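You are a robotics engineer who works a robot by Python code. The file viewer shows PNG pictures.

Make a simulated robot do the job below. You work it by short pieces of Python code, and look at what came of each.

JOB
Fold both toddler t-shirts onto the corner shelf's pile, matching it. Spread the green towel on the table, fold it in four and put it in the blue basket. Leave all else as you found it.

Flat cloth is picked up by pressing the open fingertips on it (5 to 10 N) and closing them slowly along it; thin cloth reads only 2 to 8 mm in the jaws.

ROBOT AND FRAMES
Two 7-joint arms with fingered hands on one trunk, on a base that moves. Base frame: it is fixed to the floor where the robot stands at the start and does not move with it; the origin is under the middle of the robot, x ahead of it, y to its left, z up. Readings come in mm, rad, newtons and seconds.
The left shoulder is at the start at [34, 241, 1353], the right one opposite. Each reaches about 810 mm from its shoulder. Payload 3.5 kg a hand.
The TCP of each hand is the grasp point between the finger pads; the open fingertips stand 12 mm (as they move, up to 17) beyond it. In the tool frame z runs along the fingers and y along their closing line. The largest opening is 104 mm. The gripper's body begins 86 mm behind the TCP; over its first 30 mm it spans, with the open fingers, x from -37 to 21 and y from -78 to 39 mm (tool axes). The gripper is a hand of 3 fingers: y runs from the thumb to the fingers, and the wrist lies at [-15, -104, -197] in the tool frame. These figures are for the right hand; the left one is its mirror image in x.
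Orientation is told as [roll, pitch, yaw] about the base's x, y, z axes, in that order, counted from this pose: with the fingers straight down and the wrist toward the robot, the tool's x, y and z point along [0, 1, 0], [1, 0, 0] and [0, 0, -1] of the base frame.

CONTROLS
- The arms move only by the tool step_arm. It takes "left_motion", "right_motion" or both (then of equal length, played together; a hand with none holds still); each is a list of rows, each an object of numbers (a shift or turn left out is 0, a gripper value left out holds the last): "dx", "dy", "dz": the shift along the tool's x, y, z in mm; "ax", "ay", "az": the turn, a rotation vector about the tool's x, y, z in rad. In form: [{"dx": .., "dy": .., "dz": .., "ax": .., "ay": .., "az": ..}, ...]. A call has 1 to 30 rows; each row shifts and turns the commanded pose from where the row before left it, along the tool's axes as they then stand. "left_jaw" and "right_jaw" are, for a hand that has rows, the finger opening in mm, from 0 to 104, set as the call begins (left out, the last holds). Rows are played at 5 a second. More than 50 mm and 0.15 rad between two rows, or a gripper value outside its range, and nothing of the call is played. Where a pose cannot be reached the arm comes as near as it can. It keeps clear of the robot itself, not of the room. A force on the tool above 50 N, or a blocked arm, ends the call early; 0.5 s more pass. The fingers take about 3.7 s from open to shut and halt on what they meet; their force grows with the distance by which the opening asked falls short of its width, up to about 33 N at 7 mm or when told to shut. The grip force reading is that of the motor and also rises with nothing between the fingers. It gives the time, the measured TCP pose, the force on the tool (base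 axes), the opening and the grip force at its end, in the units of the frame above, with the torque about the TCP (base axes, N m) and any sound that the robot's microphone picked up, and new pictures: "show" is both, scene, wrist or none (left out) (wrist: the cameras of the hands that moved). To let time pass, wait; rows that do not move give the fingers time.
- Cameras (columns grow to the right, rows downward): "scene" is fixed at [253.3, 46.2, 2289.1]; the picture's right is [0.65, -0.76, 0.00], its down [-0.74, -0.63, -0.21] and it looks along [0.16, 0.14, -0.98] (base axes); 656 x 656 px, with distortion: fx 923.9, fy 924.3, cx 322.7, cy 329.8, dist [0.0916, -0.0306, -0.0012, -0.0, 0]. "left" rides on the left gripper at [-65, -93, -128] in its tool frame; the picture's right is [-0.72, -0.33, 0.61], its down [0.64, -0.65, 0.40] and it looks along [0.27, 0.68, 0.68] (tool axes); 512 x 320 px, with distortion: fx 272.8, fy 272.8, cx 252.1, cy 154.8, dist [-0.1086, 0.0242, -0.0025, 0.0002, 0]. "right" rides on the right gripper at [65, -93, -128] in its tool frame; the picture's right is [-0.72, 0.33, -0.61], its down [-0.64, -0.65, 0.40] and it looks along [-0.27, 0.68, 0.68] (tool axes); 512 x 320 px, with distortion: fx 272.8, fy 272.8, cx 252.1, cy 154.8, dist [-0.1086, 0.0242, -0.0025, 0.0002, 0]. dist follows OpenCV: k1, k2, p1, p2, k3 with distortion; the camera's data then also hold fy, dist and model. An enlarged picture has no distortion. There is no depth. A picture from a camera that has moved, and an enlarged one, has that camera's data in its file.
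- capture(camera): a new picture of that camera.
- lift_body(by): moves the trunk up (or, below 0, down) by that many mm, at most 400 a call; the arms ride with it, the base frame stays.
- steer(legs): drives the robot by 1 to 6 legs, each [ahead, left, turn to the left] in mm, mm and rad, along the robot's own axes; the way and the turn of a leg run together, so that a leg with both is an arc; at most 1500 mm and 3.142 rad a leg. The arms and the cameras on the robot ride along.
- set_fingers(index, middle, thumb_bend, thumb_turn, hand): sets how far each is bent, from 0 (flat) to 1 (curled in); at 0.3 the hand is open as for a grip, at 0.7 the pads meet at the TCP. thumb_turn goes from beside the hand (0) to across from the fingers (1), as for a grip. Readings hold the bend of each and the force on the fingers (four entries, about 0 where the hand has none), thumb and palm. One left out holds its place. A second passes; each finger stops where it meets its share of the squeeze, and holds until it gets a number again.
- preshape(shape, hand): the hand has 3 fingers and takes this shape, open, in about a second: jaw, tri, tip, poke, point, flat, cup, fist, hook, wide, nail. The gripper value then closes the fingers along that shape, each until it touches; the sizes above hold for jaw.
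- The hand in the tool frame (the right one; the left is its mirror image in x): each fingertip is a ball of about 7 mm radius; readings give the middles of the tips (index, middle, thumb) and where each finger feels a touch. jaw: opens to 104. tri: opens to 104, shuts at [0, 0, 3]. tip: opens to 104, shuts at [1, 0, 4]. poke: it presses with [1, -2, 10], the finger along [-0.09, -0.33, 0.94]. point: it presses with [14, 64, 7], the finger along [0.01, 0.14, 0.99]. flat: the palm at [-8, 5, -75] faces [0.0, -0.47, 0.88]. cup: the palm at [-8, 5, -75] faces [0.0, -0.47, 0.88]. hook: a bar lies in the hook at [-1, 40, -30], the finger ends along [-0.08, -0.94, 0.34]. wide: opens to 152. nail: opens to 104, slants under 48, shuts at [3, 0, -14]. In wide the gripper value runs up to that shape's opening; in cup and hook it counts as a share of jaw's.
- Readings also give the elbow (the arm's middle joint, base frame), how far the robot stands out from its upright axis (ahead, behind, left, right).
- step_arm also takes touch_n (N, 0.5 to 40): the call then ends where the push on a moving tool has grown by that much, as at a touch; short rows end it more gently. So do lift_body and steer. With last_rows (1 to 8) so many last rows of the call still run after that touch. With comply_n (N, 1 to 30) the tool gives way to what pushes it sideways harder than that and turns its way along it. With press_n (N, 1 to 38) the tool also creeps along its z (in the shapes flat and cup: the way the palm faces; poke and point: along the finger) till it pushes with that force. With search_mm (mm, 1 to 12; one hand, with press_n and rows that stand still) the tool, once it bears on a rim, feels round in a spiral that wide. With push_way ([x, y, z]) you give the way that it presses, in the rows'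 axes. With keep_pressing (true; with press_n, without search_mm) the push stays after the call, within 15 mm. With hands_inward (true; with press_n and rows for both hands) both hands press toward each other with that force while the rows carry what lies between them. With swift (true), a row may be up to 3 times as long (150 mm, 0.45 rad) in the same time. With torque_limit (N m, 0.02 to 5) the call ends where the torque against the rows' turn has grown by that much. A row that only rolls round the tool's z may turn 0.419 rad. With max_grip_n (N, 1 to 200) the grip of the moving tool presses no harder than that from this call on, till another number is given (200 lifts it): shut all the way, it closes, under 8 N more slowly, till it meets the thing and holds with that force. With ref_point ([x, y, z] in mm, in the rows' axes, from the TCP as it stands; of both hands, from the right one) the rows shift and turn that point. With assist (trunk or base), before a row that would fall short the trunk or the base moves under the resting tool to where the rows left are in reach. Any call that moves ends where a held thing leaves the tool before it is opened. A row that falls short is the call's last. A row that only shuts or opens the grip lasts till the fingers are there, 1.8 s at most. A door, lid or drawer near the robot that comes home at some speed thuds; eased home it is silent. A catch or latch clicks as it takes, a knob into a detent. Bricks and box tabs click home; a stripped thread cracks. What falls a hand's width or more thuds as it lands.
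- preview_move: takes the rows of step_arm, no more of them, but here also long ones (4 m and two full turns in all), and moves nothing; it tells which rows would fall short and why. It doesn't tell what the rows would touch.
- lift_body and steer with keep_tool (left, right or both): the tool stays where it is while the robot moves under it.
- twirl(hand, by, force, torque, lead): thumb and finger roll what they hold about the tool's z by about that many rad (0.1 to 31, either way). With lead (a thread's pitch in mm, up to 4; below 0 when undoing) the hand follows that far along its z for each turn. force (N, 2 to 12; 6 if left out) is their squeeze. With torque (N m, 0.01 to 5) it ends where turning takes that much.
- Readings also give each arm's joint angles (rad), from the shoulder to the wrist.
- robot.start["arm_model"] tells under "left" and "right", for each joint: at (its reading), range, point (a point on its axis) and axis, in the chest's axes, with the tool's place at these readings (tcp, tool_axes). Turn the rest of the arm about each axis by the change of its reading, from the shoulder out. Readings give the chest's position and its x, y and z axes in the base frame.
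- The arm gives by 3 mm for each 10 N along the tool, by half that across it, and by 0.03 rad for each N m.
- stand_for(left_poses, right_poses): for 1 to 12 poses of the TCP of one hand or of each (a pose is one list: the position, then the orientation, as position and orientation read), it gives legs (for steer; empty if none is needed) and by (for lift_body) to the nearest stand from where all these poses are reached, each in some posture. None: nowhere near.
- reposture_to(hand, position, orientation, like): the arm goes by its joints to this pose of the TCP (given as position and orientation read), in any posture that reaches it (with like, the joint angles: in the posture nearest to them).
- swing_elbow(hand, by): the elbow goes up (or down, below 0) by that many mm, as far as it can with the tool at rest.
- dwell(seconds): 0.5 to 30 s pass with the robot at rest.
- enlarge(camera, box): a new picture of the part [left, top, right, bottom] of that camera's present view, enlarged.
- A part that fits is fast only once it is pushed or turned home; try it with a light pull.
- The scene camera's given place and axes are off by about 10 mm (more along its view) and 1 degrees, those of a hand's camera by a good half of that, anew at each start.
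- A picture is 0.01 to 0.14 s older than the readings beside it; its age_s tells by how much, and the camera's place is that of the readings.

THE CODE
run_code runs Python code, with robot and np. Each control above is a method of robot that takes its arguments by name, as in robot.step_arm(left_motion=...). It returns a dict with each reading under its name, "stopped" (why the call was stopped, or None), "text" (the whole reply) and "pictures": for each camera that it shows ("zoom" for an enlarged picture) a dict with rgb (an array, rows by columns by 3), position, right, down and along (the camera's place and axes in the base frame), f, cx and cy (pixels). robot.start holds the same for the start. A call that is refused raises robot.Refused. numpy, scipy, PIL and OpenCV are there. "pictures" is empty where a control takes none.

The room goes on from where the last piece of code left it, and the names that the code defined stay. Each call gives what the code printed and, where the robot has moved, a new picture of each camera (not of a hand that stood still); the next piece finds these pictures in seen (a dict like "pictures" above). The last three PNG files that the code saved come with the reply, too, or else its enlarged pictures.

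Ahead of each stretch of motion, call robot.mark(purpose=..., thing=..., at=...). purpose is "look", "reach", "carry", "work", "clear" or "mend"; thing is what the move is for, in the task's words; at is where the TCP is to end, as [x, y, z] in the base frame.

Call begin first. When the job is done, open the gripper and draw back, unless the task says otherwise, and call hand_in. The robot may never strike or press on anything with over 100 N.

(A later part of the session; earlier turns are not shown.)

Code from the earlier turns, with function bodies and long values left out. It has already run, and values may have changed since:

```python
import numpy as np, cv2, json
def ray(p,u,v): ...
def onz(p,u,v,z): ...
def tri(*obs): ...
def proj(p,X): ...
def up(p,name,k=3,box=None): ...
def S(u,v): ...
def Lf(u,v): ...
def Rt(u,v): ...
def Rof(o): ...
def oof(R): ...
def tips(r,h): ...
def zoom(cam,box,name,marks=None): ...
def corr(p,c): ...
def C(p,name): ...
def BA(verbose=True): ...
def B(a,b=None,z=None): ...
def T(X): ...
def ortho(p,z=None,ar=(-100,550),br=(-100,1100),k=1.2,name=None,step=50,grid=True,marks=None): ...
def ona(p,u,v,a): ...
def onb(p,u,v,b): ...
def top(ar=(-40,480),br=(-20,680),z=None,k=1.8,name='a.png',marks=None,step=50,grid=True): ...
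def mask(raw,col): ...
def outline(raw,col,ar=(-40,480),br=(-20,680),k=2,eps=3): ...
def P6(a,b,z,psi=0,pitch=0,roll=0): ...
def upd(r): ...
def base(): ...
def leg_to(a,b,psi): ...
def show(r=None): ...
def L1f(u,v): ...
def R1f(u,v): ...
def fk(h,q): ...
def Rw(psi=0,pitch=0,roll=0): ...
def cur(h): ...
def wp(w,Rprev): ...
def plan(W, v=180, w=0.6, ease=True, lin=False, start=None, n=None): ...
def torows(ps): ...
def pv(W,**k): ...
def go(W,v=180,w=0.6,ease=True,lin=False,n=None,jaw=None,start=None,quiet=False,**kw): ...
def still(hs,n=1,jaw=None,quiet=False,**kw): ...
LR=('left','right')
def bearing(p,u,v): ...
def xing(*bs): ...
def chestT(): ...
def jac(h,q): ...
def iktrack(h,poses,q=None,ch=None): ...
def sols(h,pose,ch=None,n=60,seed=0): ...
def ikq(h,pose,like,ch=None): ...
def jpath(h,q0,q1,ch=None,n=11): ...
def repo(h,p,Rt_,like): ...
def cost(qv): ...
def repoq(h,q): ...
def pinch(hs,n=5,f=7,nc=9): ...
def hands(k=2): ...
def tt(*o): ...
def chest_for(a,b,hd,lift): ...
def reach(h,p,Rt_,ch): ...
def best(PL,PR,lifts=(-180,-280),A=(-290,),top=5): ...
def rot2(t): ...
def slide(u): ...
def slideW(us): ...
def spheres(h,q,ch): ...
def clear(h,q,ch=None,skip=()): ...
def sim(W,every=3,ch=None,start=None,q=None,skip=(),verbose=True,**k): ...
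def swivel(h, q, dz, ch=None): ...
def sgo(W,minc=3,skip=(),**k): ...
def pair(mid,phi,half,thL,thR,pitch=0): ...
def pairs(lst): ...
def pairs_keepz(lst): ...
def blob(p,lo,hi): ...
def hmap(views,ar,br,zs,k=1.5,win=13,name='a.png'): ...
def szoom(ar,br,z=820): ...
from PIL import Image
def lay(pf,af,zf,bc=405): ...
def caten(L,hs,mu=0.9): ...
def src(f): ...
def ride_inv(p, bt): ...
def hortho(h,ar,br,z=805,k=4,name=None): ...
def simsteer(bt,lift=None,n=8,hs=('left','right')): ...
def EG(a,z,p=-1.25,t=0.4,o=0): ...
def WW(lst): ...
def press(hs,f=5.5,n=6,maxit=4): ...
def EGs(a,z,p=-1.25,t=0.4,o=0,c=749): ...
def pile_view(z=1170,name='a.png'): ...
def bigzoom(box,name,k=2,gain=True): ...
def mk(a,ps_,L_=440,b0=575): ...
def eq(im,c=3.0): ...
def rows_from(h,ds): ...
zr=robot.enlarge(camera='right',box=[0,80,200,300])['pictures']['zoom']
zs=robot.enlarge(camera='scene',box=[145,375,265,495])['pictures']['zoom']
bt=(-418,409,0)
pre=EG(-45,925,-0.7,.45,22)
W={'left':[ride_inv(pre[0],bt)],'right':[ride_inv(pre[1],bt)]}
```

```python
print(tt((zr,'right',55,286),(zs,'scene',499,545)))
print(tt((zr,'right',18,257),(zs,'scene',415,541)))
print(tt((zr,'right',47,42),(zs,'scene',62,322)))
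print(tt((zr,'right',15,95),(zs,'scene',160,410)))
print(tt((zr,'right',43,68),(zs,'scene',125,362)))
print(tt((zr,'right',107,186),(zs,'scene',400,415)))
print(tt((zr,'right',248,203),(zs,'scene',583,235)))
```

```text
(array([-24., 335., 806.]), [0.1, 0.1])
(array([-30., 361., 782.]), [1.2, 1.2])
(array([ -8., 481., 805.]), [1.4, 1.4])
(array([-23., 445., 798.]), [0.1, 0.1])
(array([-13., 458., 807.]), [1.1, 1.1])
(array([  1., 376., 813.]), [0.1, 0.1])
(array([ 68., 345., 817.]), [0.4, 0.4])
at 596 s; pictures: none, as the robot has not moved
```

```python
bl,br_=456,354
bt=(-418,406,0)
q,ch=simsteer(bt)
W=WW([EG(40,925,-0.55,.55,45),EG(-45,870,-0.8,.45,18),EG(-50,800,-1.2,.42,12)])
res=sim(W,every=3,ch=ch,q=q)
```

```text
left min (71, 'wrist', 'shelf') elb [-138.  788. 1083.] err 0 q [ 1.02  0.57 -1.07  1.35  1.32 -0.46 -0.35]
right min (164, 'fore', 'curtain') elb [-230.  -13. 1028.] err 0 q [ 0.57  0.69 -0.74  2.07  0.59 -0.93  0.32]
left min clearance (71, 'wrist', 'shelf') row 0 of 13 max err 0 end q [-0.33 -0.17 -0.03  1.39 -0.62  0.94  0.35] elb [-457.  595.  956.]
   0 [215. 501. 930.] elb [-138.  788. 1083.] q [ 1.02  0.57 -1.07  1.35  1.32 -0.46 -0.35] err 0 0.0 (71, 'wrist', 'shelf')
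   3 [127. 501. 929.] elb [-210.  825. 1041.] q [ 0.68  0.7  -0.88  1.85  0.57 -0.55  0.33] err 0 0.0 (87, 'wrist', 'basket')
   6 [ 32. 501. 924.] elb [-311.  821.  994.] q [ 0.21  0.67 -0.67  2.22  0.04 -0.68  0.57] err 0 0.0 (93, 'thumb', 'basket')
   9 [-45. 474. 868.] elb [-475.  716.  967.] q [-0.39  0.27 -0.44  2.1  -0.65 -0.1   0.67] err 0 0.0 (130, 'hand', 'basket')
   12 [-50. 468. 810.] elb [-472.  599.  961.] q [-0.38 -0.15 -0.07  1.52 -0.65  0.82  0.4 ] err 0 0.0 (101, 'thumb', 'unit')
   13 [-50. 468. 800.] elb [-457.  595.  956.] q [-0.33 -0.17 -0.03  1.39 -0.62  0.94  0.35] err 0 0.0 (96, 'fing', 'unit')
right min clearance (103, 'hand', 'table') row 13 of 13 max err 0 end q [-0.32 -0.11 -0.11  1.39 -0.5   0.91  0.28] elb [-458.  201.  954.]
   0 [ 70. 300. 930.] elb [-230.  -13. 1028.] q [ 0.57  0.69 -0.74  2.07  0.59 -0.93  0.32] err 0 0.0 (166, 'fore', 'curtain')
   3 [ 63. 302. 929.] elb [-260.  -12. 1012.] q [ 0.43  0.69 -0.69  2.13  0.4  -0.82  0.39] err 0 0.0 (184, 'hand', 'table')
   6 [ 36. 310. 924.] elb [-316.    1.  986.] q [ 0.18  0.63 -0.61  2.21  0.1  -0.68  0.48] err 0 0.0 (172, 'hand', 'table')
   9 [-45. 336. 868.] elb [-477.   99.  967.] q [-0.39  0.26 -0.42  2.1  -0.51 -0.09  0.52] err 0 0.0 (139, 'hand', 'table')
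   12 [-50. 342. 810.] elb [-471.  196.  959.] q [-0.37 -0.09 -0.13  1.52 -0.53  0.78  0.33] err 0 0.0 (106, 'hand', 'table')
   13 [-50. 342. 800.] elb [-458.  201.  954.] q [-0.32 -0.11 -0.11  1.39 -0.5   0.91  0.28] err 0 0.0 (103, 'hand', 'table')
at 596 s; pictures: none, as the robot has not moved
```

```python
robot.mark(purpose='reach',thing='yellow t-shirt',at=list(B(-12,456,819)))
r=upd(robot.steer(legs=[leg_to(*bt)],keep_tool='both')); show()
r=sgo(WW([EG(40,925,-0.55,.55,45),EG(-45,870,-0.8,.45,18),EG(-50,800,-1.2,.42,12)]),jaw=104)
hands()
top((-120,380),(220,600),805,2,'a.png')
```

```text
t 598.9 stop: None base [-415.489  401.787   -0.002] chest [-381.  402. 1240.]
  left [215.  498.4 929.9] rpy [-0.007 -0.452 -0.797] F [-2.6 -0.8  0.4] gap 28.6 grip 0.1 elb [-140.  779. 1080.] q [ 1.    0.55 -1.02  1.32  1.35 -0.5  -0.4 ]
  right [ 70.4 298.6 929.6] rpy [ 0.004 -0.304  0.646] F [ 0.   0.1 -0.5] gap 26.4 grip 0.0 elb [-231.  -12. 1026.] q [ 0.57  0.68 -0.75  2.05  0.58 -0.94  0.32]
left min clearance (69, 'wrist', 'shelf') row 0 of 13 max err 0 end q [-0.33 -0.14 -0.06  1.39 -0.58  0.93  0.33] elb [-459.  598.  954.]
right min clearance (103, 'hand', 'table') row 13 of 13 max err 0 end q [-0.32 -0.12 -0.11  1.38 -0.51  0.91  0.28] elb [-458.  200.  953.]
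t 602.0 stop: None base [-415.71   401.757   -0.002] chest [-381.  402. 1240.]
  left [-49.6 467.3 799.9] rpy [ 0.003 -1.203 -0.422] F [-7.9 -3.7 -0.9] gap 98.8 grip 0.1 elb [-456.  623.  951.] q [-0.31 -0.04 -0.18  1.38 -0.38  0.88  0.2 ]
  right [-50.  341.8 800. ] rpy [-0.01  -1.201  0.426] F [-0.   0.9  0.8] gap 96.2 grip 0.1 elb [-456.  181.  951.] q [-0.31 -0.04 -0.2   1.38 -0.36  0.87  0.18]
at 604 s; pictures: scene, right, left, h.png, a.png
```

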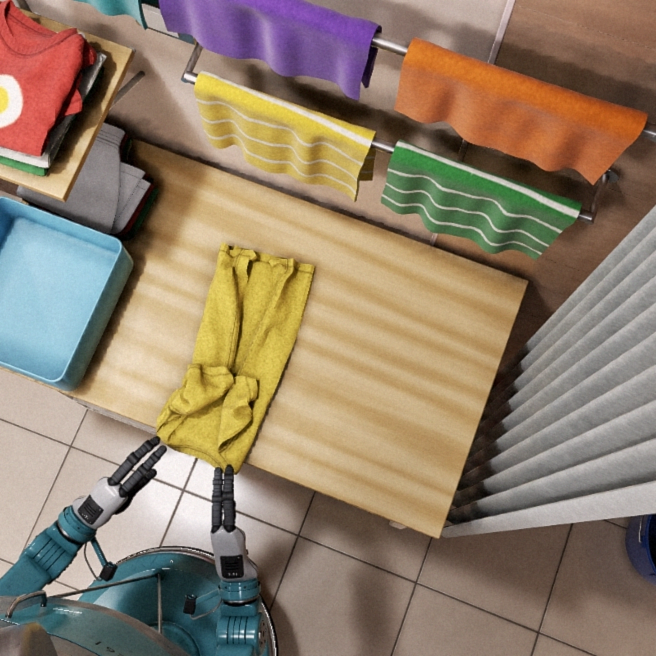

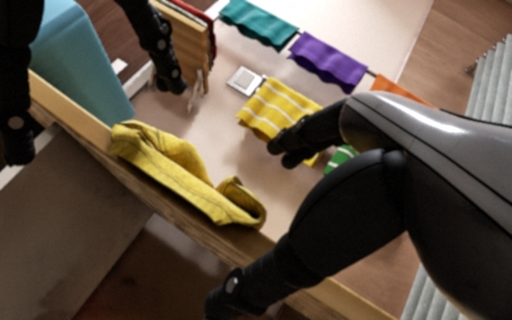

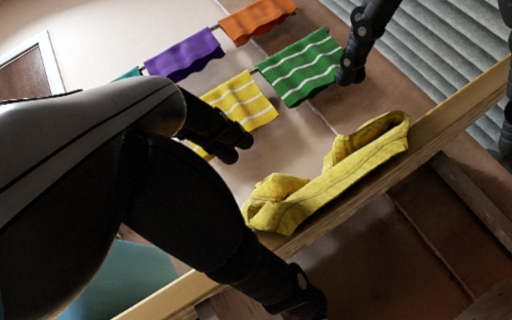

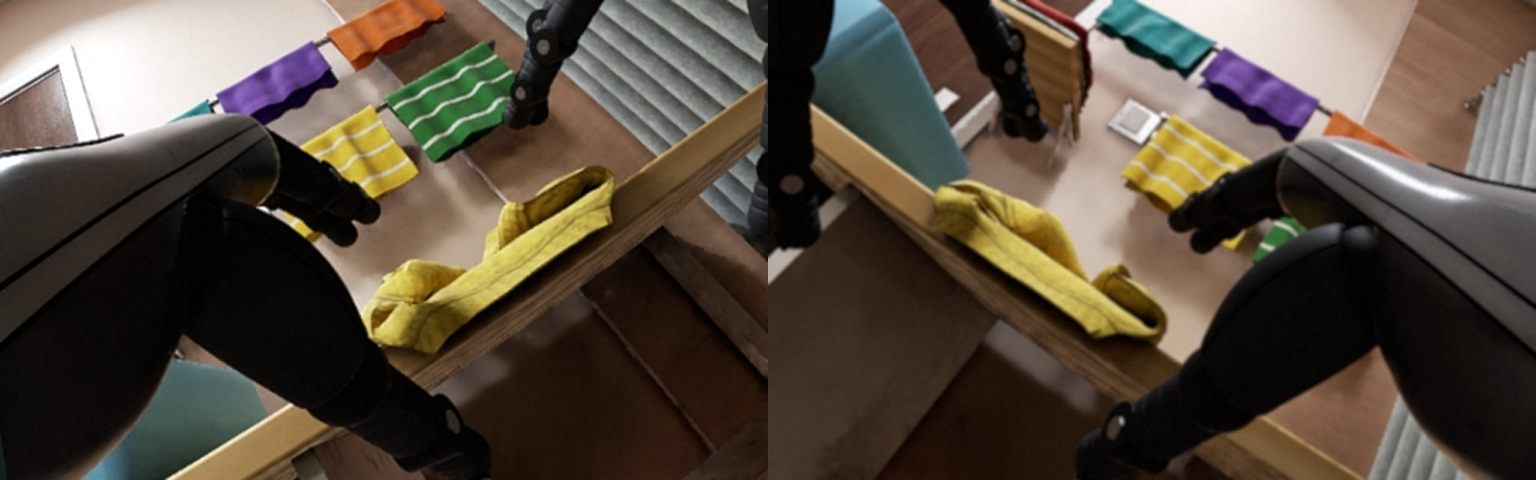

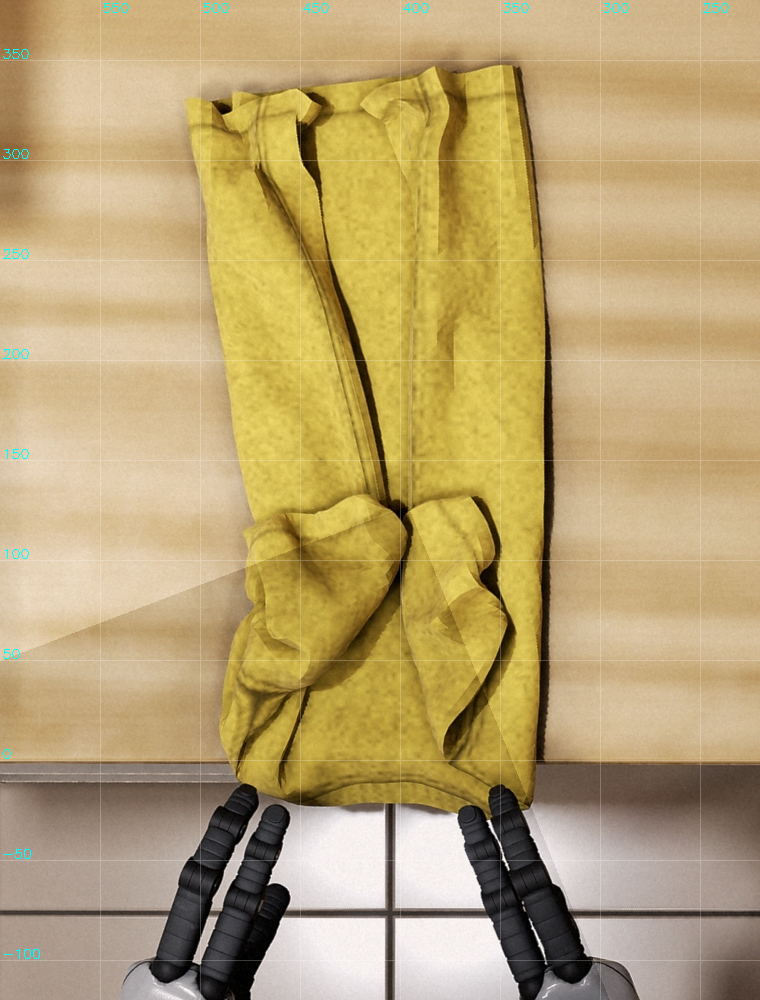

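```python
pl_=seen['left'];pr_=seen['right']
print(tt((pl_,'left',286,235),(pr_,'right',113,153)), tt((pl_,'left',407,151),(pr_,'right',217,225)))
r=sgo(WW([EG(-18,790,t=.42,o=4),EG(8,805,t=.42),EG(12,818,t=.42),EG(5,833,t=.42)]),v=70,skip=('table',))
for h in LR: print(h,np.array([T(x) for x in tips(r,h)]).round(0))
hands()
```

```text
(array([ -8., 464., 783.]), [0.2, 0.2]) (array([-24., 360., 781.]), [0.1, 0.1])
left min clearance (41, 'thumb', 'unit') row 6 of 8 max err 0 end q [-0.19 -0.06 -0.2   1.4  -0.38  0.79  0.24] elb [-421.  618.  942.]
right min clearance (164, 'fing', 'unit') row 5 of 8 max err 0 end q [-0.19 -0.06 -0.22  1.39 -0.36  0.79  0.21] elb [-420.  187.  942.]
t 607.6 stop: None base [-415.616  401.725   -0.002] chest [-381.  402. 1240.]
  left [  4.9 456.2 833.2] rpy [ 0.005 -1.243 -0.422] F [-7.7 -5.3 -1.6] gap 98.8 grip 0.0 elb [-419.  635.  941.] q [-0.18  0.   -0.28  1.41 -0.24  0.76  0.14]
  right [  4.7 353.9 833.5] rpy [ 0.01  -1.244  0.414] F [0.1 0.4 0.5] gap 96.2 grip 0.0 elb [-417.  169.  940.] q [-0.18  0.   -0.3   1.4  -0.21  0.75  0.12]
left [[ 22. 442. 887.]
 [ 31. 457. 888.]
 [-11. 463. 776.]]
right [[ 21. 368. 889.]
 [ 31. 353. 888.]
 [-12. 347. 776.]]
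at 608 s; pictures: scene, right, left, h.png
```

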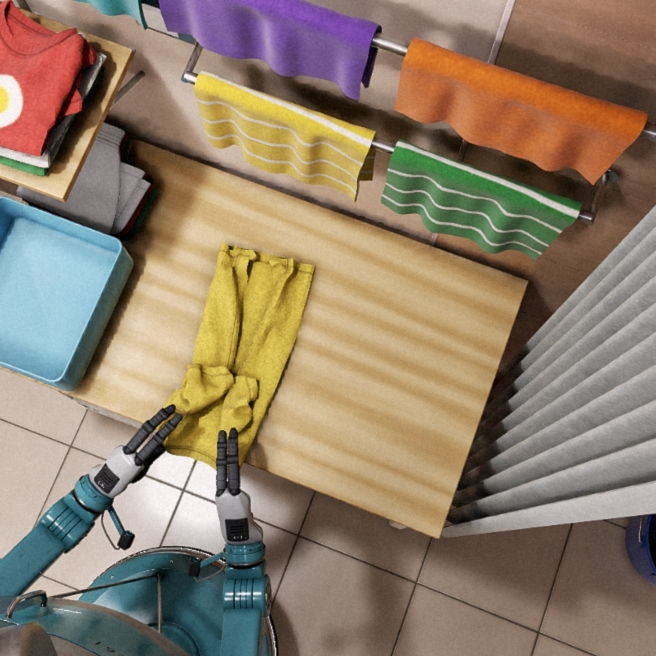

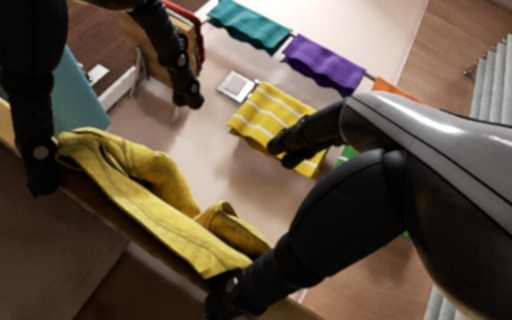

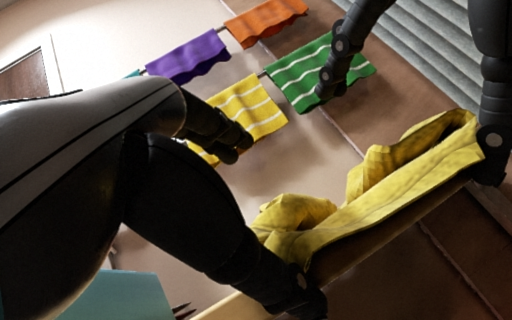

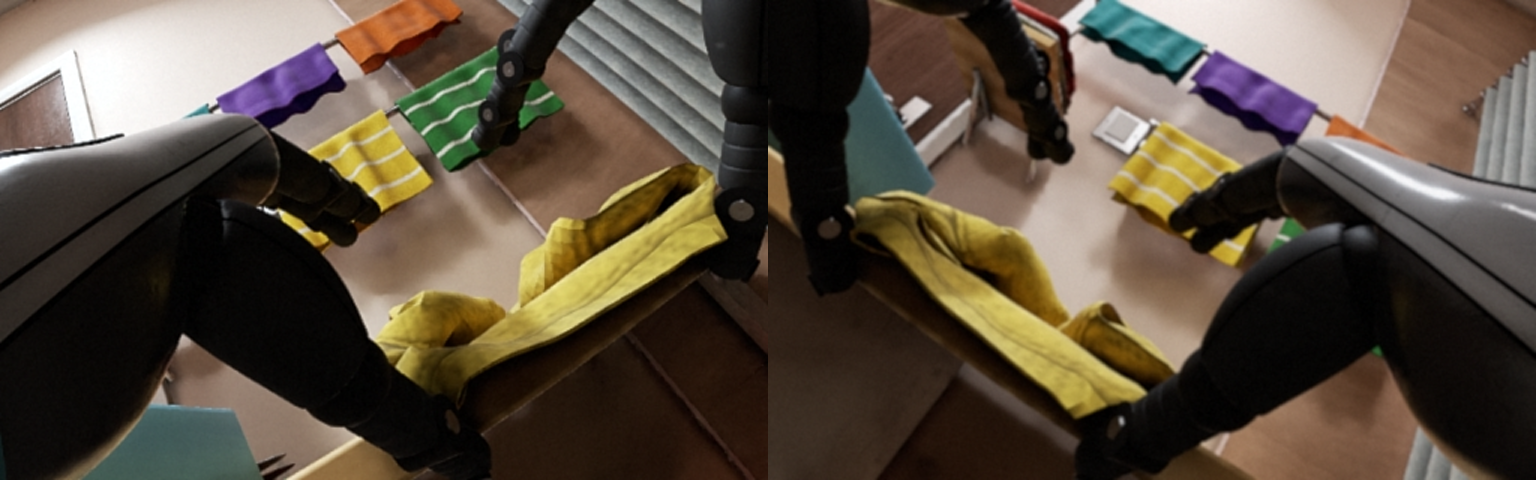

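```python
r=sgo(WW([EG(-10,819,t=.42)]),n=17,ease=False,jaw=0,skip=('table',))
for h in LR: print(h,r[h+'_fingertips'],np.array([T(x) for x in tips(r,h)]).round(0))
hands()
top((-120,200),(280,540),805,3,'a.png')
```

```text
left min clearance (54, 'thumb', 'unit') row 0 of 17 max err 0 end q [-0.2  -0.   -0.28  1.35 -0.23  0.83  0.12] elb [-423.  633.  941.]
right min clearance (169, 'thumb', 'unit') row 0 of 17 max err 0 end q [-0.19 -0.01 -0.3   1.34 -0.21  0.83  0.1 ] elb [-421.  172.  941.]
t 613.8 stop: None base [-415.616  401.725   -0.002] chest [-381.  402. 1240.]
  left [-10.  455.8 819.6] rpy [-0.005 -1.253 -0.417] F [-8.4 -4.6 -0.7] gap 0.0 grip 4.7 elb [-422.  634.  941.] q [-0.19 -0.   -0.28  1.35 -0.23  0.84  0.13]
  right [-10.9 355.  817.7] rpy [ 0.012 -1.253  0.41 ] F [ 1.1 -0.2  0.7] gap 0.0 grip 5.4 elb [-421.  172.  941.] q [-0.19 -0.01 -0.3   1.33 -0.21  0.84  0.1 ]
left [[-6.4, 2.7, 4.2], [11.1, 1.7, 5.5], [-0.1, -11.2, 4.1]] [[ -8. 448. 821.]
 [ -0. 464. 819.]
 [-10. 456. 808.]]
right [[6.2, 3.2, 3.9], [-10.6, 5.7, 4.9], [0.0, -12.7, 3.3]] [[ -9. 363. 820.]
 [ -1. 348. 822.]
 [-12. 355. 805.]]
at 615 s; pictures: scene, right, left, h.png, a.png
```

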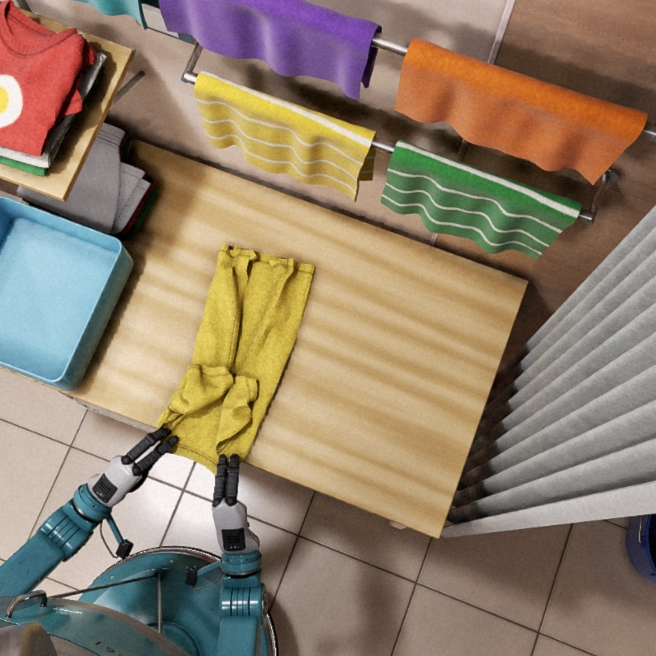

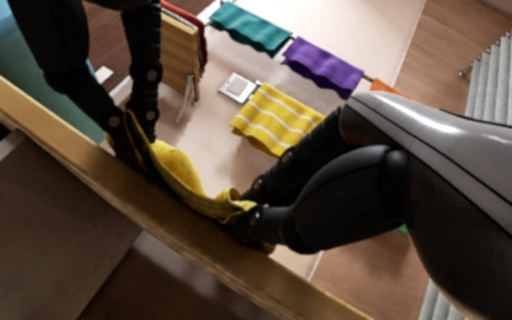

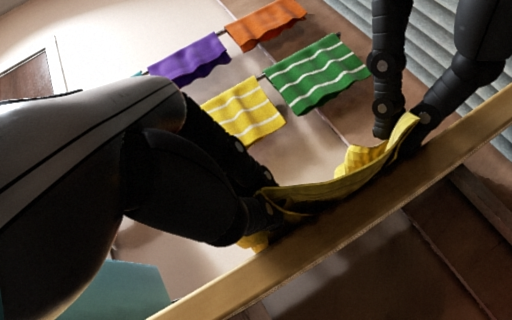

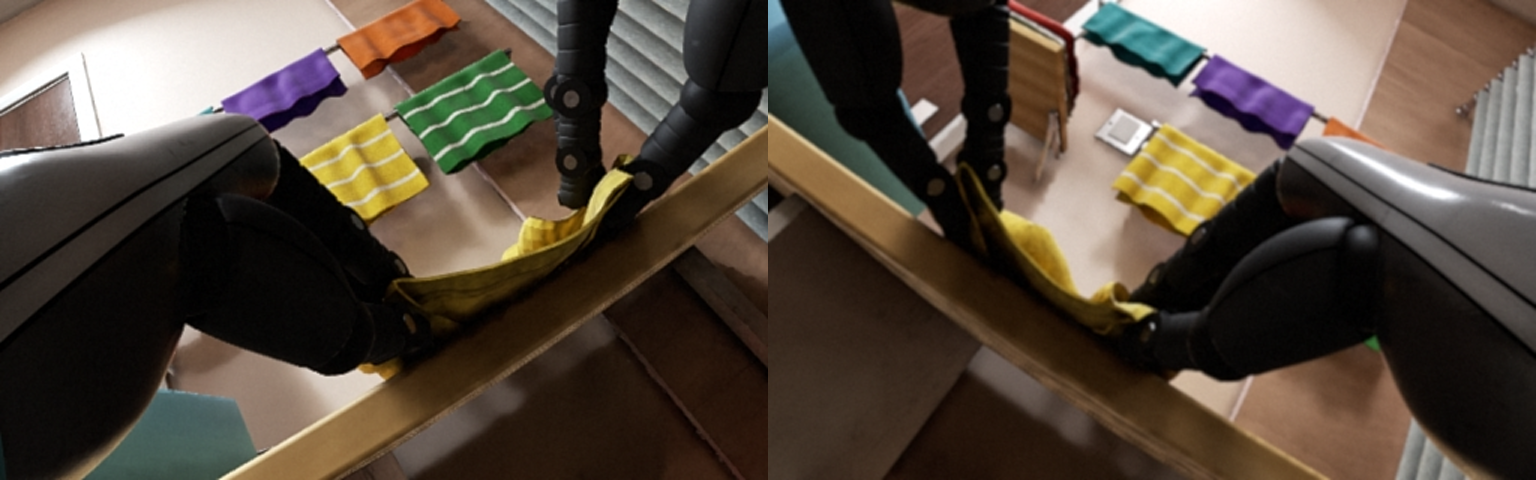

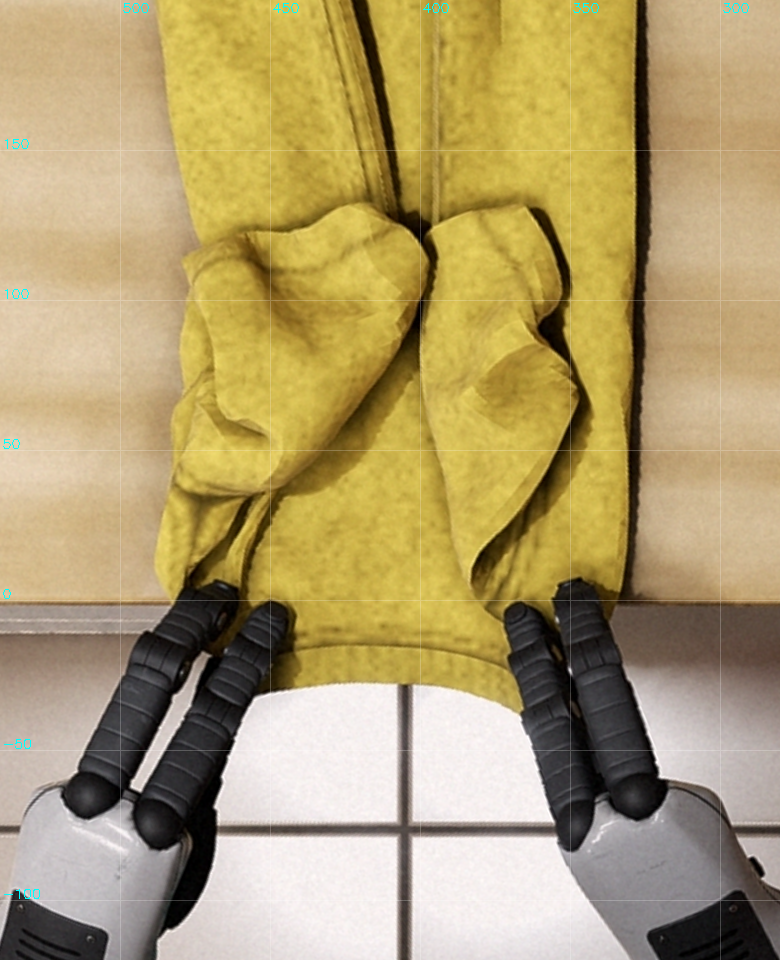

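```python
r=upd(robot.dwell(seconds=0.5)); show()
print({k:v for k,v in r.items() if 'finger' in k or 'thumb' in k or 'touch' in k})
```

```text
t 615.8 stop: None base [-415.616  401.725   -0.002] chest [-381.  402. 1240.]
  left [ -9.9 455.9 819.6] rpy [-0.005 -1.253 -0.417] F [-8.3 -4.4 -0.6] gap 0.0 grip 32.8 elb [-422.  634.  941.] q [-0.19 -0.   -0.28  1.35 -0.23  0.84  0.13]
  right [-10.7 355.  817.8] rpy [ 0.012 -1.253  0.412] F [ 1.5 -0.2  0.8] gap 0.0 grip 32.7 elb [-421.  172.  941.] q [-0.19 -0.   -0.3   1.33 -0.21  0.84  0.1 ]
{'left_finger_gap': 0.0, 'left_finger forces': [0.0, 0.0, 0.0, 0.1, 0.1, 0.0], 'left_fingertips': [[-7.4, 1.8, 4.0], [10.9, 1.8, 4.7], [1.8, -7.1, 2.5]], 'right_finger_gap': 0.0, 'right_finger forces': [0.0, 0.1, 0.0, 0.0, 0.0, 0.0], 'right_fingertips': [[7.6, 2.4, 3.4], [-12.5, 2.0, 5.2], [1.4, -10.0, 4.0]]}
at 616 s; pictures: scene
```

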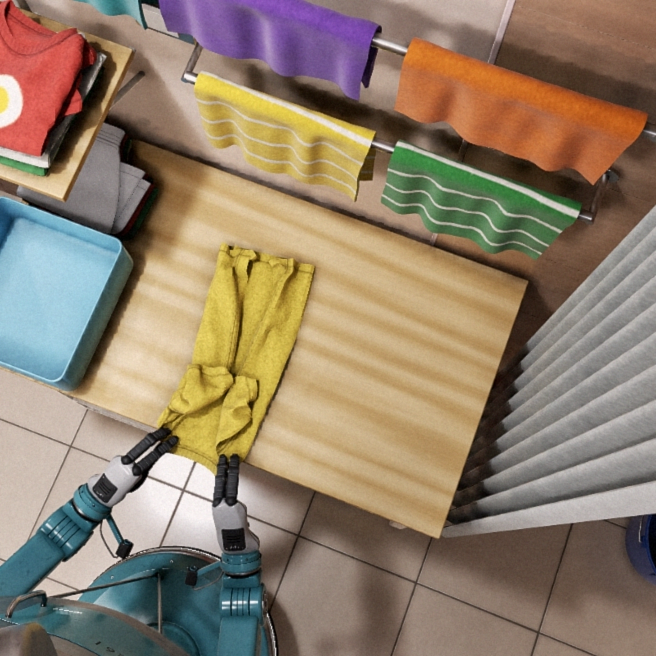

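```python
robot.mark(purpose='work',thing='yellow t-shirt',at=list(B(290,470,841)))
r=sgo(WW([EG(5,865,-1.05,.44),EG(60,938,-0.55,.5)]),v=130,skip=('table',))
hands()
top((-120,400),(220,600),805,2,'a.png')
```

```text
left min clearance (62, 'thumb', 'unit') row 0 of 8 max err 0 end q [ 0.25  0.38 -0.6   2.14  0.08 -0.86  0.35] elb [-296.  740.  958.]
right min clearance (172, 'thumb', 'unit') row 0 of 8 max err 0 end q [ 0.23  0.34 -0.59  2.13  0.08 -0.86  0.3 ] elb [-299.   77.  953.]
t 617.9 stop: None base [-415.71   401.757   -0.002] chest [-381.  402. 1240.]
  left [ 59.8 455.7 938.3] rpy [ 0.    -0.548 -0.501] F [-4.5 -0.4 -1.1] gap 0.0 grip 32.9 elb [-299.  734.  956.] q [ 0.24  0.36 -0.58  2.14  0.09 -0.86  0.31]
  right [ 59.9 354.  938.4] rpy [-0.005 -0.553  0.498] F [-0.4  0.6 -0.4] gap 0.0 grip 33.6 elb [-305.   85.  950.] q [ 0.21  0.31 -0.56  2.13  0.08 -0.87  0.27]
at 618 s; pictures: scene, right, left, h.png, a.png
```

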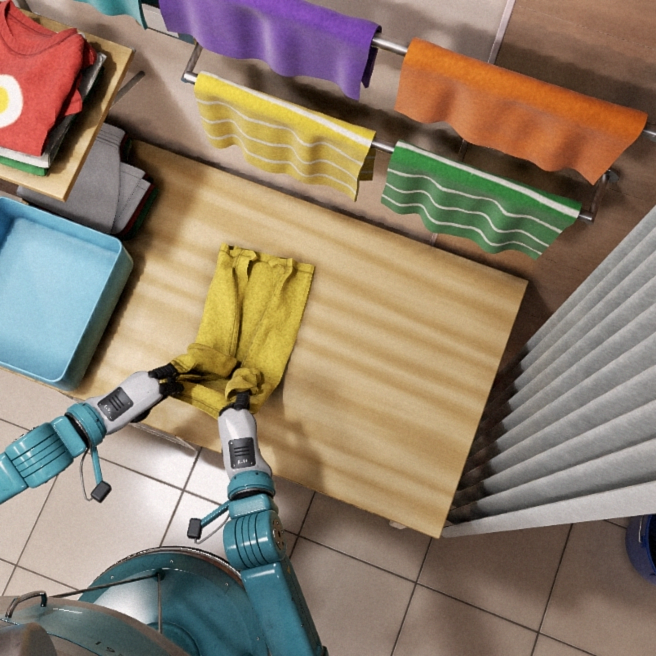

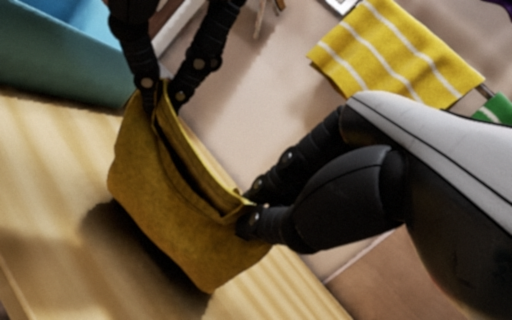

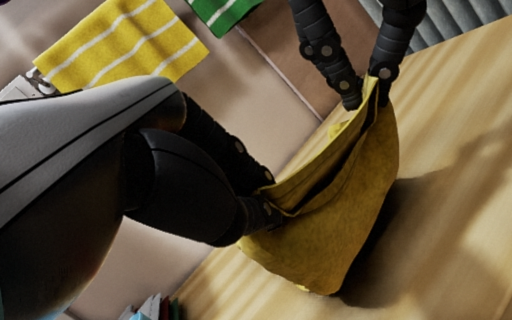

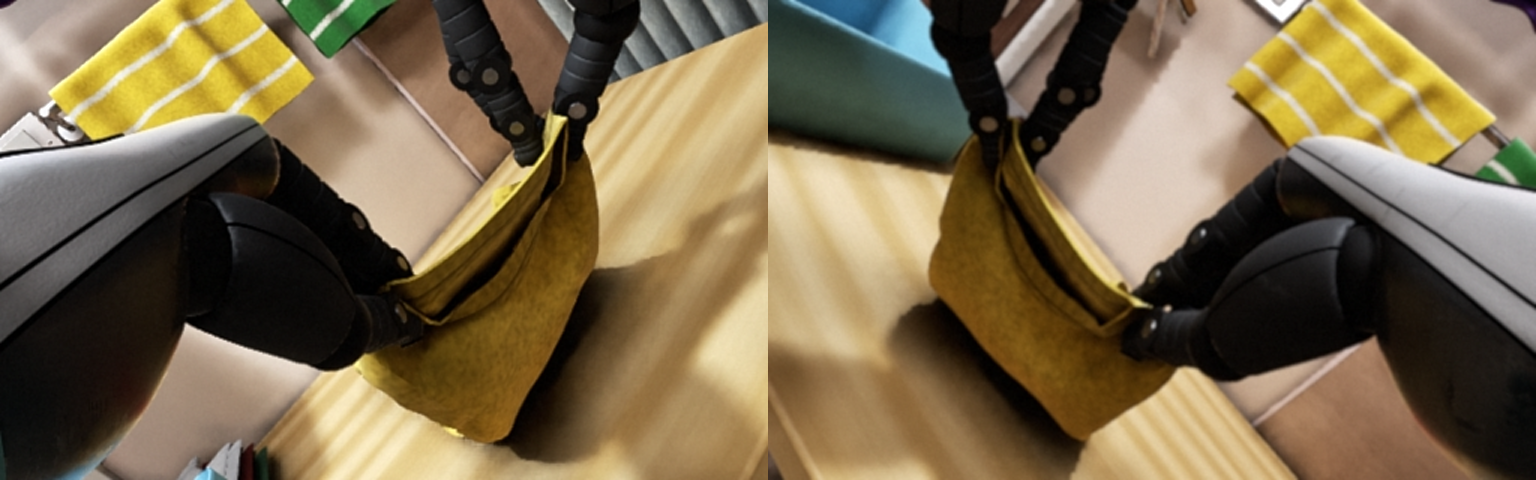

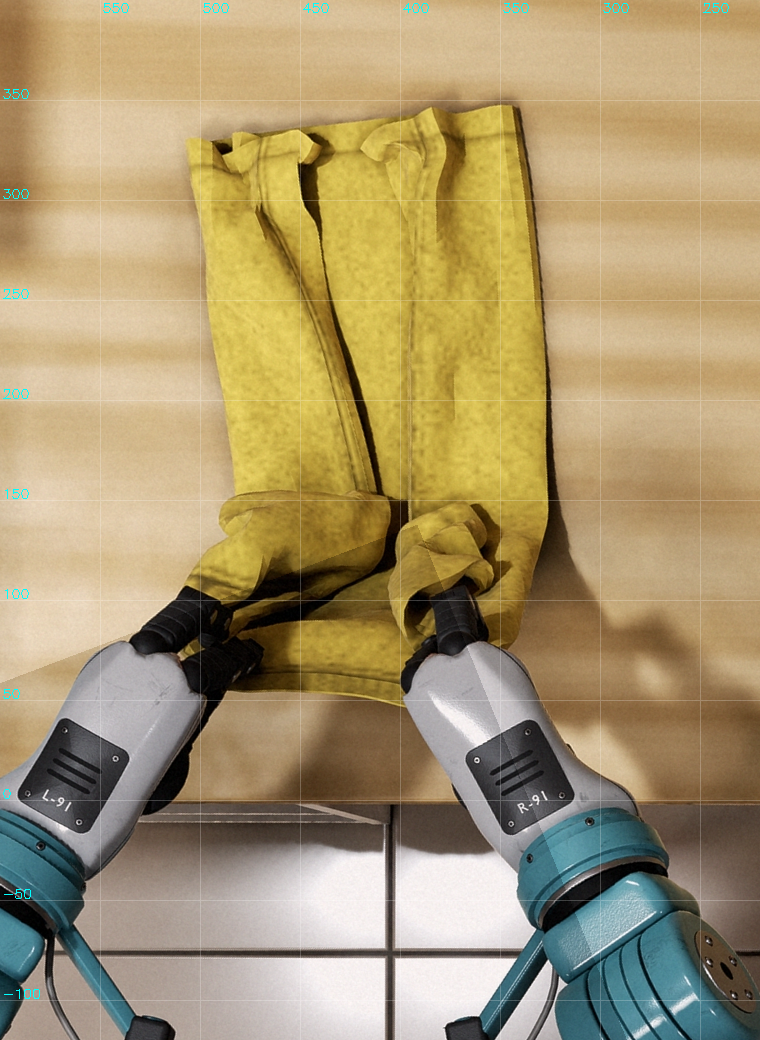

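```python
def EG2(a,z,p,t,c,da=0,hw=51): return (a-da,c+hw,z,-t,p,0),(a+da,c-hw,z,t,p,0)
bt=(-312,410,0)
b0=base(); d=np.array([bt[0]-b0[0],bt[1]-b0[1],0])
ch=chest_for(*bt,-114)
st={h:(cur(h)[0]+d,cur(h)[1]) for h in LR}
Wx=WW([EG2(235,922,-0.25,.52,417,2),EG2(280,875,-0.05,.53,420,4),EG2(292,841,0.08,.52,421,5)])
res=sim(Wx,every=2,ch=ch,start=st)
```

```text
left min clearance (52, 'fore', 'basket') row 3 of 7 max err 0 end q [ 0.88  0.11 -0.7   1.13  0.51 -1.13  0.05] elb [ -26.  666. 1035.]
   0 [164. 464. 938.] elb [-194.  743.  955.] q [ 0.23  0.36 -0.58  2.16  0.08 -0.87  0.31] err 0 0.0 (85, 'fore', 'basket')
   2 [203. 466. 933.] elb [-134.  735.  971.] q [ 0.45  0.34 -0.6   2.    0.25 -1.04  0.28] err 0 0.0 (54, 'fore', 'basket')
   4 [250. 469. 910.] elb [ -73.  713. 1000.] q [ 0.68  0.27 -0.64  1.68  0.42 -1.15  0.19] err 0 0.0 (58, 'elbow', 'basket')
   6 [284. 472. 856.] elb [ -34.  677. 1028.] q [ 0.84  0.15 -0.69  1.25  0.5  -1.14  0.07] err 0 0.0 (64, 'wrist', 'shelf')
   7 [287. 472. 841.] elb [ -26.  666. 1035.] q [ 0.88  0.11 -0.7   1.13  0.51 -1.13  0.05] err 0 0.0 (69, 'fore', 'basket')
right min clearance (84, 'wrist', 'towelY') row 7 of 7 max err 0 end q [ 0.91  0.02 -0.66  1.01  0.46 -1.11  0.02] elb [ -19.  181. 1043.]
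   0 [164. 362. 938.] elb [-200.   92.  949.] q [ 0.2   0.31 -0.56  2.16  0.07 -0.87  0.27] err 0 0.0 (152, 'fore', 'table')
   2 [204. 364. 933.] elb [-136.  104.  965.] q [ 0.43  0.27 -0.58  1.98  0.22 -1.06  0.23] err 0 0.0 (140, 'fore', 'table')
   4 [256. 367. 910.] elb [-71. 129. 997.] q [ 0.68  0.19 -0.61  1.64  0.37 -1.17  0.15] err 0 0.0 (107, 'fing', 'towelY')
   6 [293. 370. 856.] elb [ -28.  169. 1032.] q [ 0.86  0.06 -0.65  1.15  0.45 -1.13  0.04] err 0 0.0 (93, 'wrist', 'towelY')
   7 [297. 370. 841.] elb [ -19.  181. 1043.] q [ 0.91  0.02 -0.66  1.01  0.46 -1.11  0.02] err 0 0.0 (84, 'wrist', 'towelY')
at 618 s; pictures: none, as the robot has not moved
```

```python
r=upd(robot.steer(legs=[leg_to(*bt)])); show()
r=sgo(Wx,v=120)
hands()
top((40,420),(230,610),815,2.2,'a.png')
```

```text
t 619.8 stop: None base [-314.828  412.893    0.002] chest [-278.  410. 1240.]
  left [163.  464.9 938.2] rpy [ 0.    -0.55  -0.497] F [-3.5 -1.4 -0.2] gap 0.0 grip 32.9 elb [-196.  742.  956.] q [ 0.23  0.36 -0.58  2.14  0.09 -0.86  0.31]
  right [163.3 363.  938.4] rpy [-0.007 -0.555  0.5  ] F [ 0.7  1.  -0.3] gap 0.0 grip 32.9 elb [-201.   93.  950.] q [ 0.21  0.31 -0.56  2.13  0.08 -0.87  0.27]
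left min clearance (53, 'fore', 'basket') row 3 of 9 max err 0 end q [ 0.89  0.1  -0.7   1.08  0.52 -1.11  0.03] elb [ -28.  662. 1041.]
right min clearance (84, 'wrist', 'towelY') row 9 of 9 max err 0 end q [ 0.92  0.01 -0.66  0.96  0.47 -1.09  0.  ] elb [ -21.  185. 1049.]
t 622.3 stop: None base [-314.48   412.984    0.002] chest [-277.  410. 1240.]
  left [287.7 471.7 840.4] rpy [-0.005  0.086 -0.522] F [1.1 0.2 0.8] gap 0.0 grip 33.1 elb [ -28.  660. 1041.] q [ 0.89  0.09 -0.69  1.06  0.52 -1.12  0.02]
  right [297.2 370.6 841.4] rpy [0.004 0.08  0.524] F [-0.4  1.4 -0.2] gap 0.0 grip 33.4 elb [ -14.  174. 1056.] q [ 0.96  0.05 -0.77  0.96  0.56 -1.06  0.06]
at 624 s; pictures: scene, right, left, h.png, a.png
```

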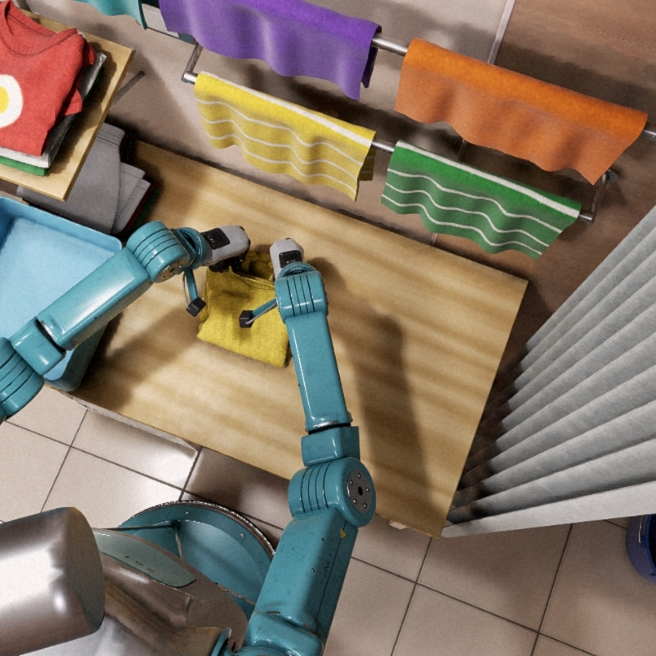

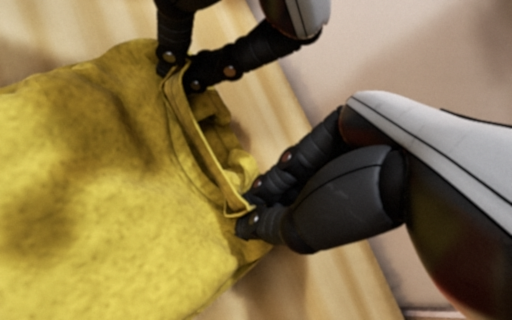

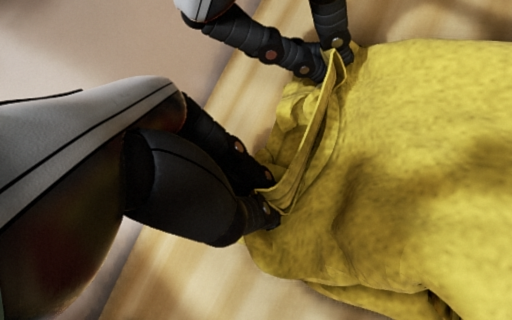

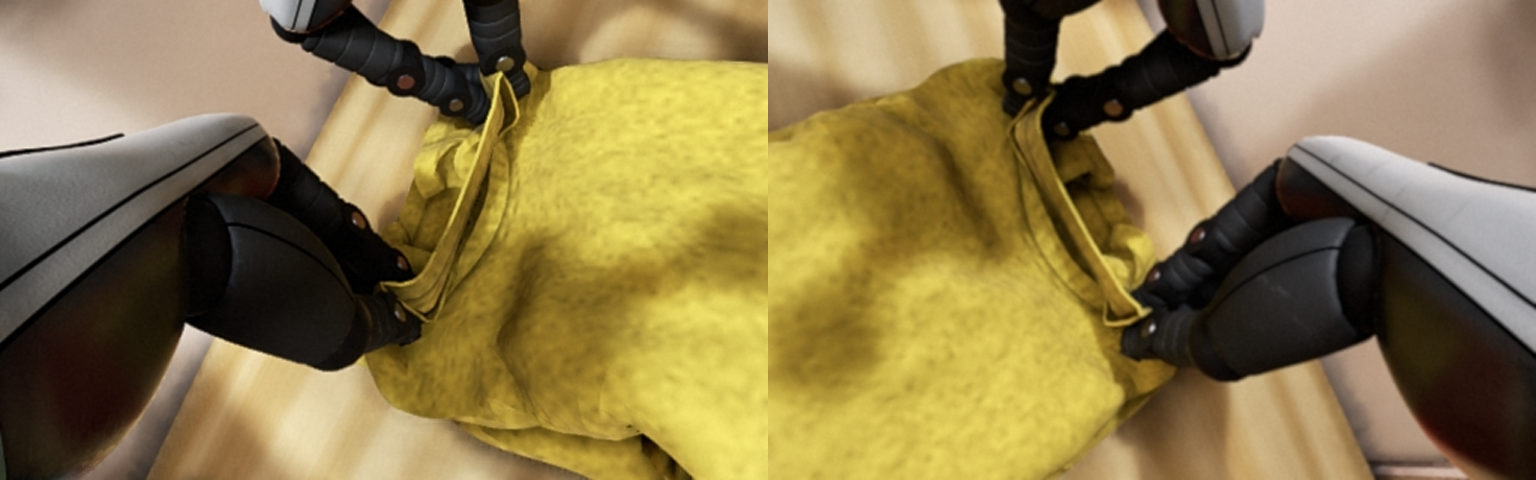

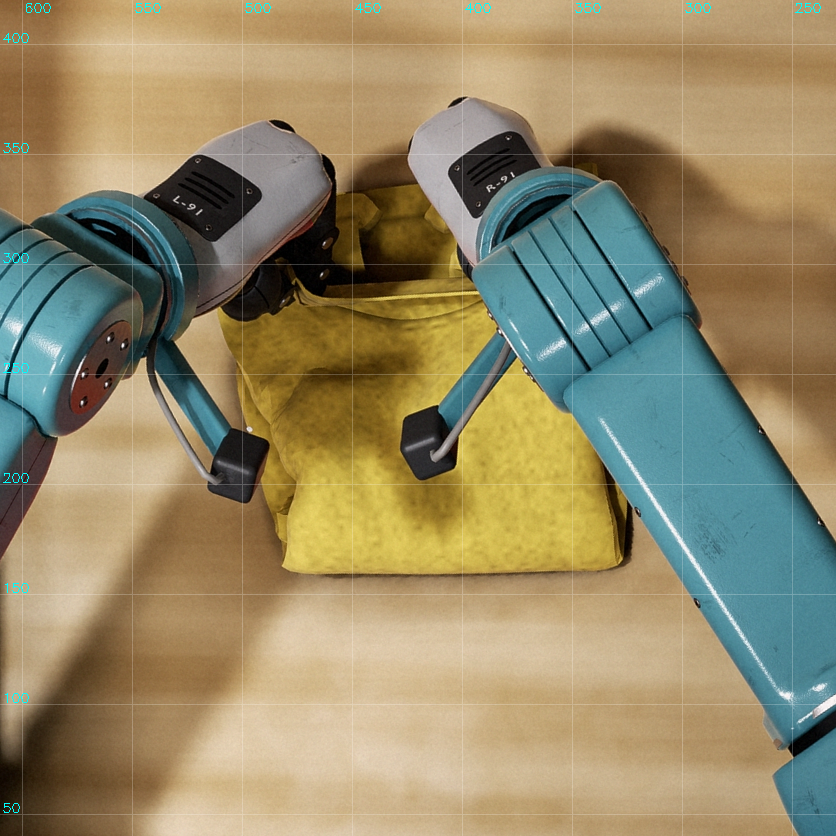

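```python
r=still(LR,n=5,jaw=26,quiet=True)
r=sgo(WW([EG2(315,841,0.04,.52,421,5),EG2(336,842,-0.02,.52,421,5)]),v=60,quiet=True)
robot.mark(purpose='clear',thing='yellow t-shirt',at=list(B(250,480,920)))
r=sgo(WW([EG2(335,875,-0.15,.52,421,5,56),EG2(255,925,-0.2,.52,412,0,85)]),v=140)
hands()
top((40,420),(230,610),820,2.2,'a.png')
```

```text
left min clearance (62, 'fore', 'shelf') row 5 of 5 max err 0 end q [ 0.97  0.04 -0.66  0.85  0.57 -0.92 -0.09] elb [ -13.  647. 1059.]
right min clearance (59, 'wrist', 'towelY') row 5 of 5 max err 0 end q [ 1.05 -0.01 -0.74  0.7   0.62 -0.84 -0.08] elb [  -0.  194. 1078.]
left min clearance (25, 'wrist', 'shelf') row 4 of 6 max err 0 end q [ 0.68  0.32 -0.59  1.7   0.49 -1.15  0.14] elb [ -79.  730. 1007.]
right min clearance (58, 'wrist', 'towelY') row 0 of 6 max err 0 end q [ 0.72  0.37 -0.67  1.7   0.51 -1.12  0.22] elb [ -71.   79. 1016.]
t 628.6 stop: None base [-314.48   412.984    0.002] chest [-277.  410. 1240.]
  left [255.1 496.9 924.6] rpy [-0.005 -0.202 -0.511] F [-1.4  1.1 -0.3] gap 26.6 grip 0.0 elb [ -80.  728. 1005.] q [ 0.67  0.31 -0.58  1.7   0.48 -1.15  0.14]
  right [255.2 326.2 924.5] rpy [ 0.003 -0.199  0.514] F [ 1.2 -0.4 -0.8] gap 24.4 grip 0.1 elb [ -72.   81. 1014.] q [ 0.71  0.36 -0.65  1.7   0.5  -1.13  0.21]
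at 629 s; pictures: scene, right, left, h.png, a.png
```

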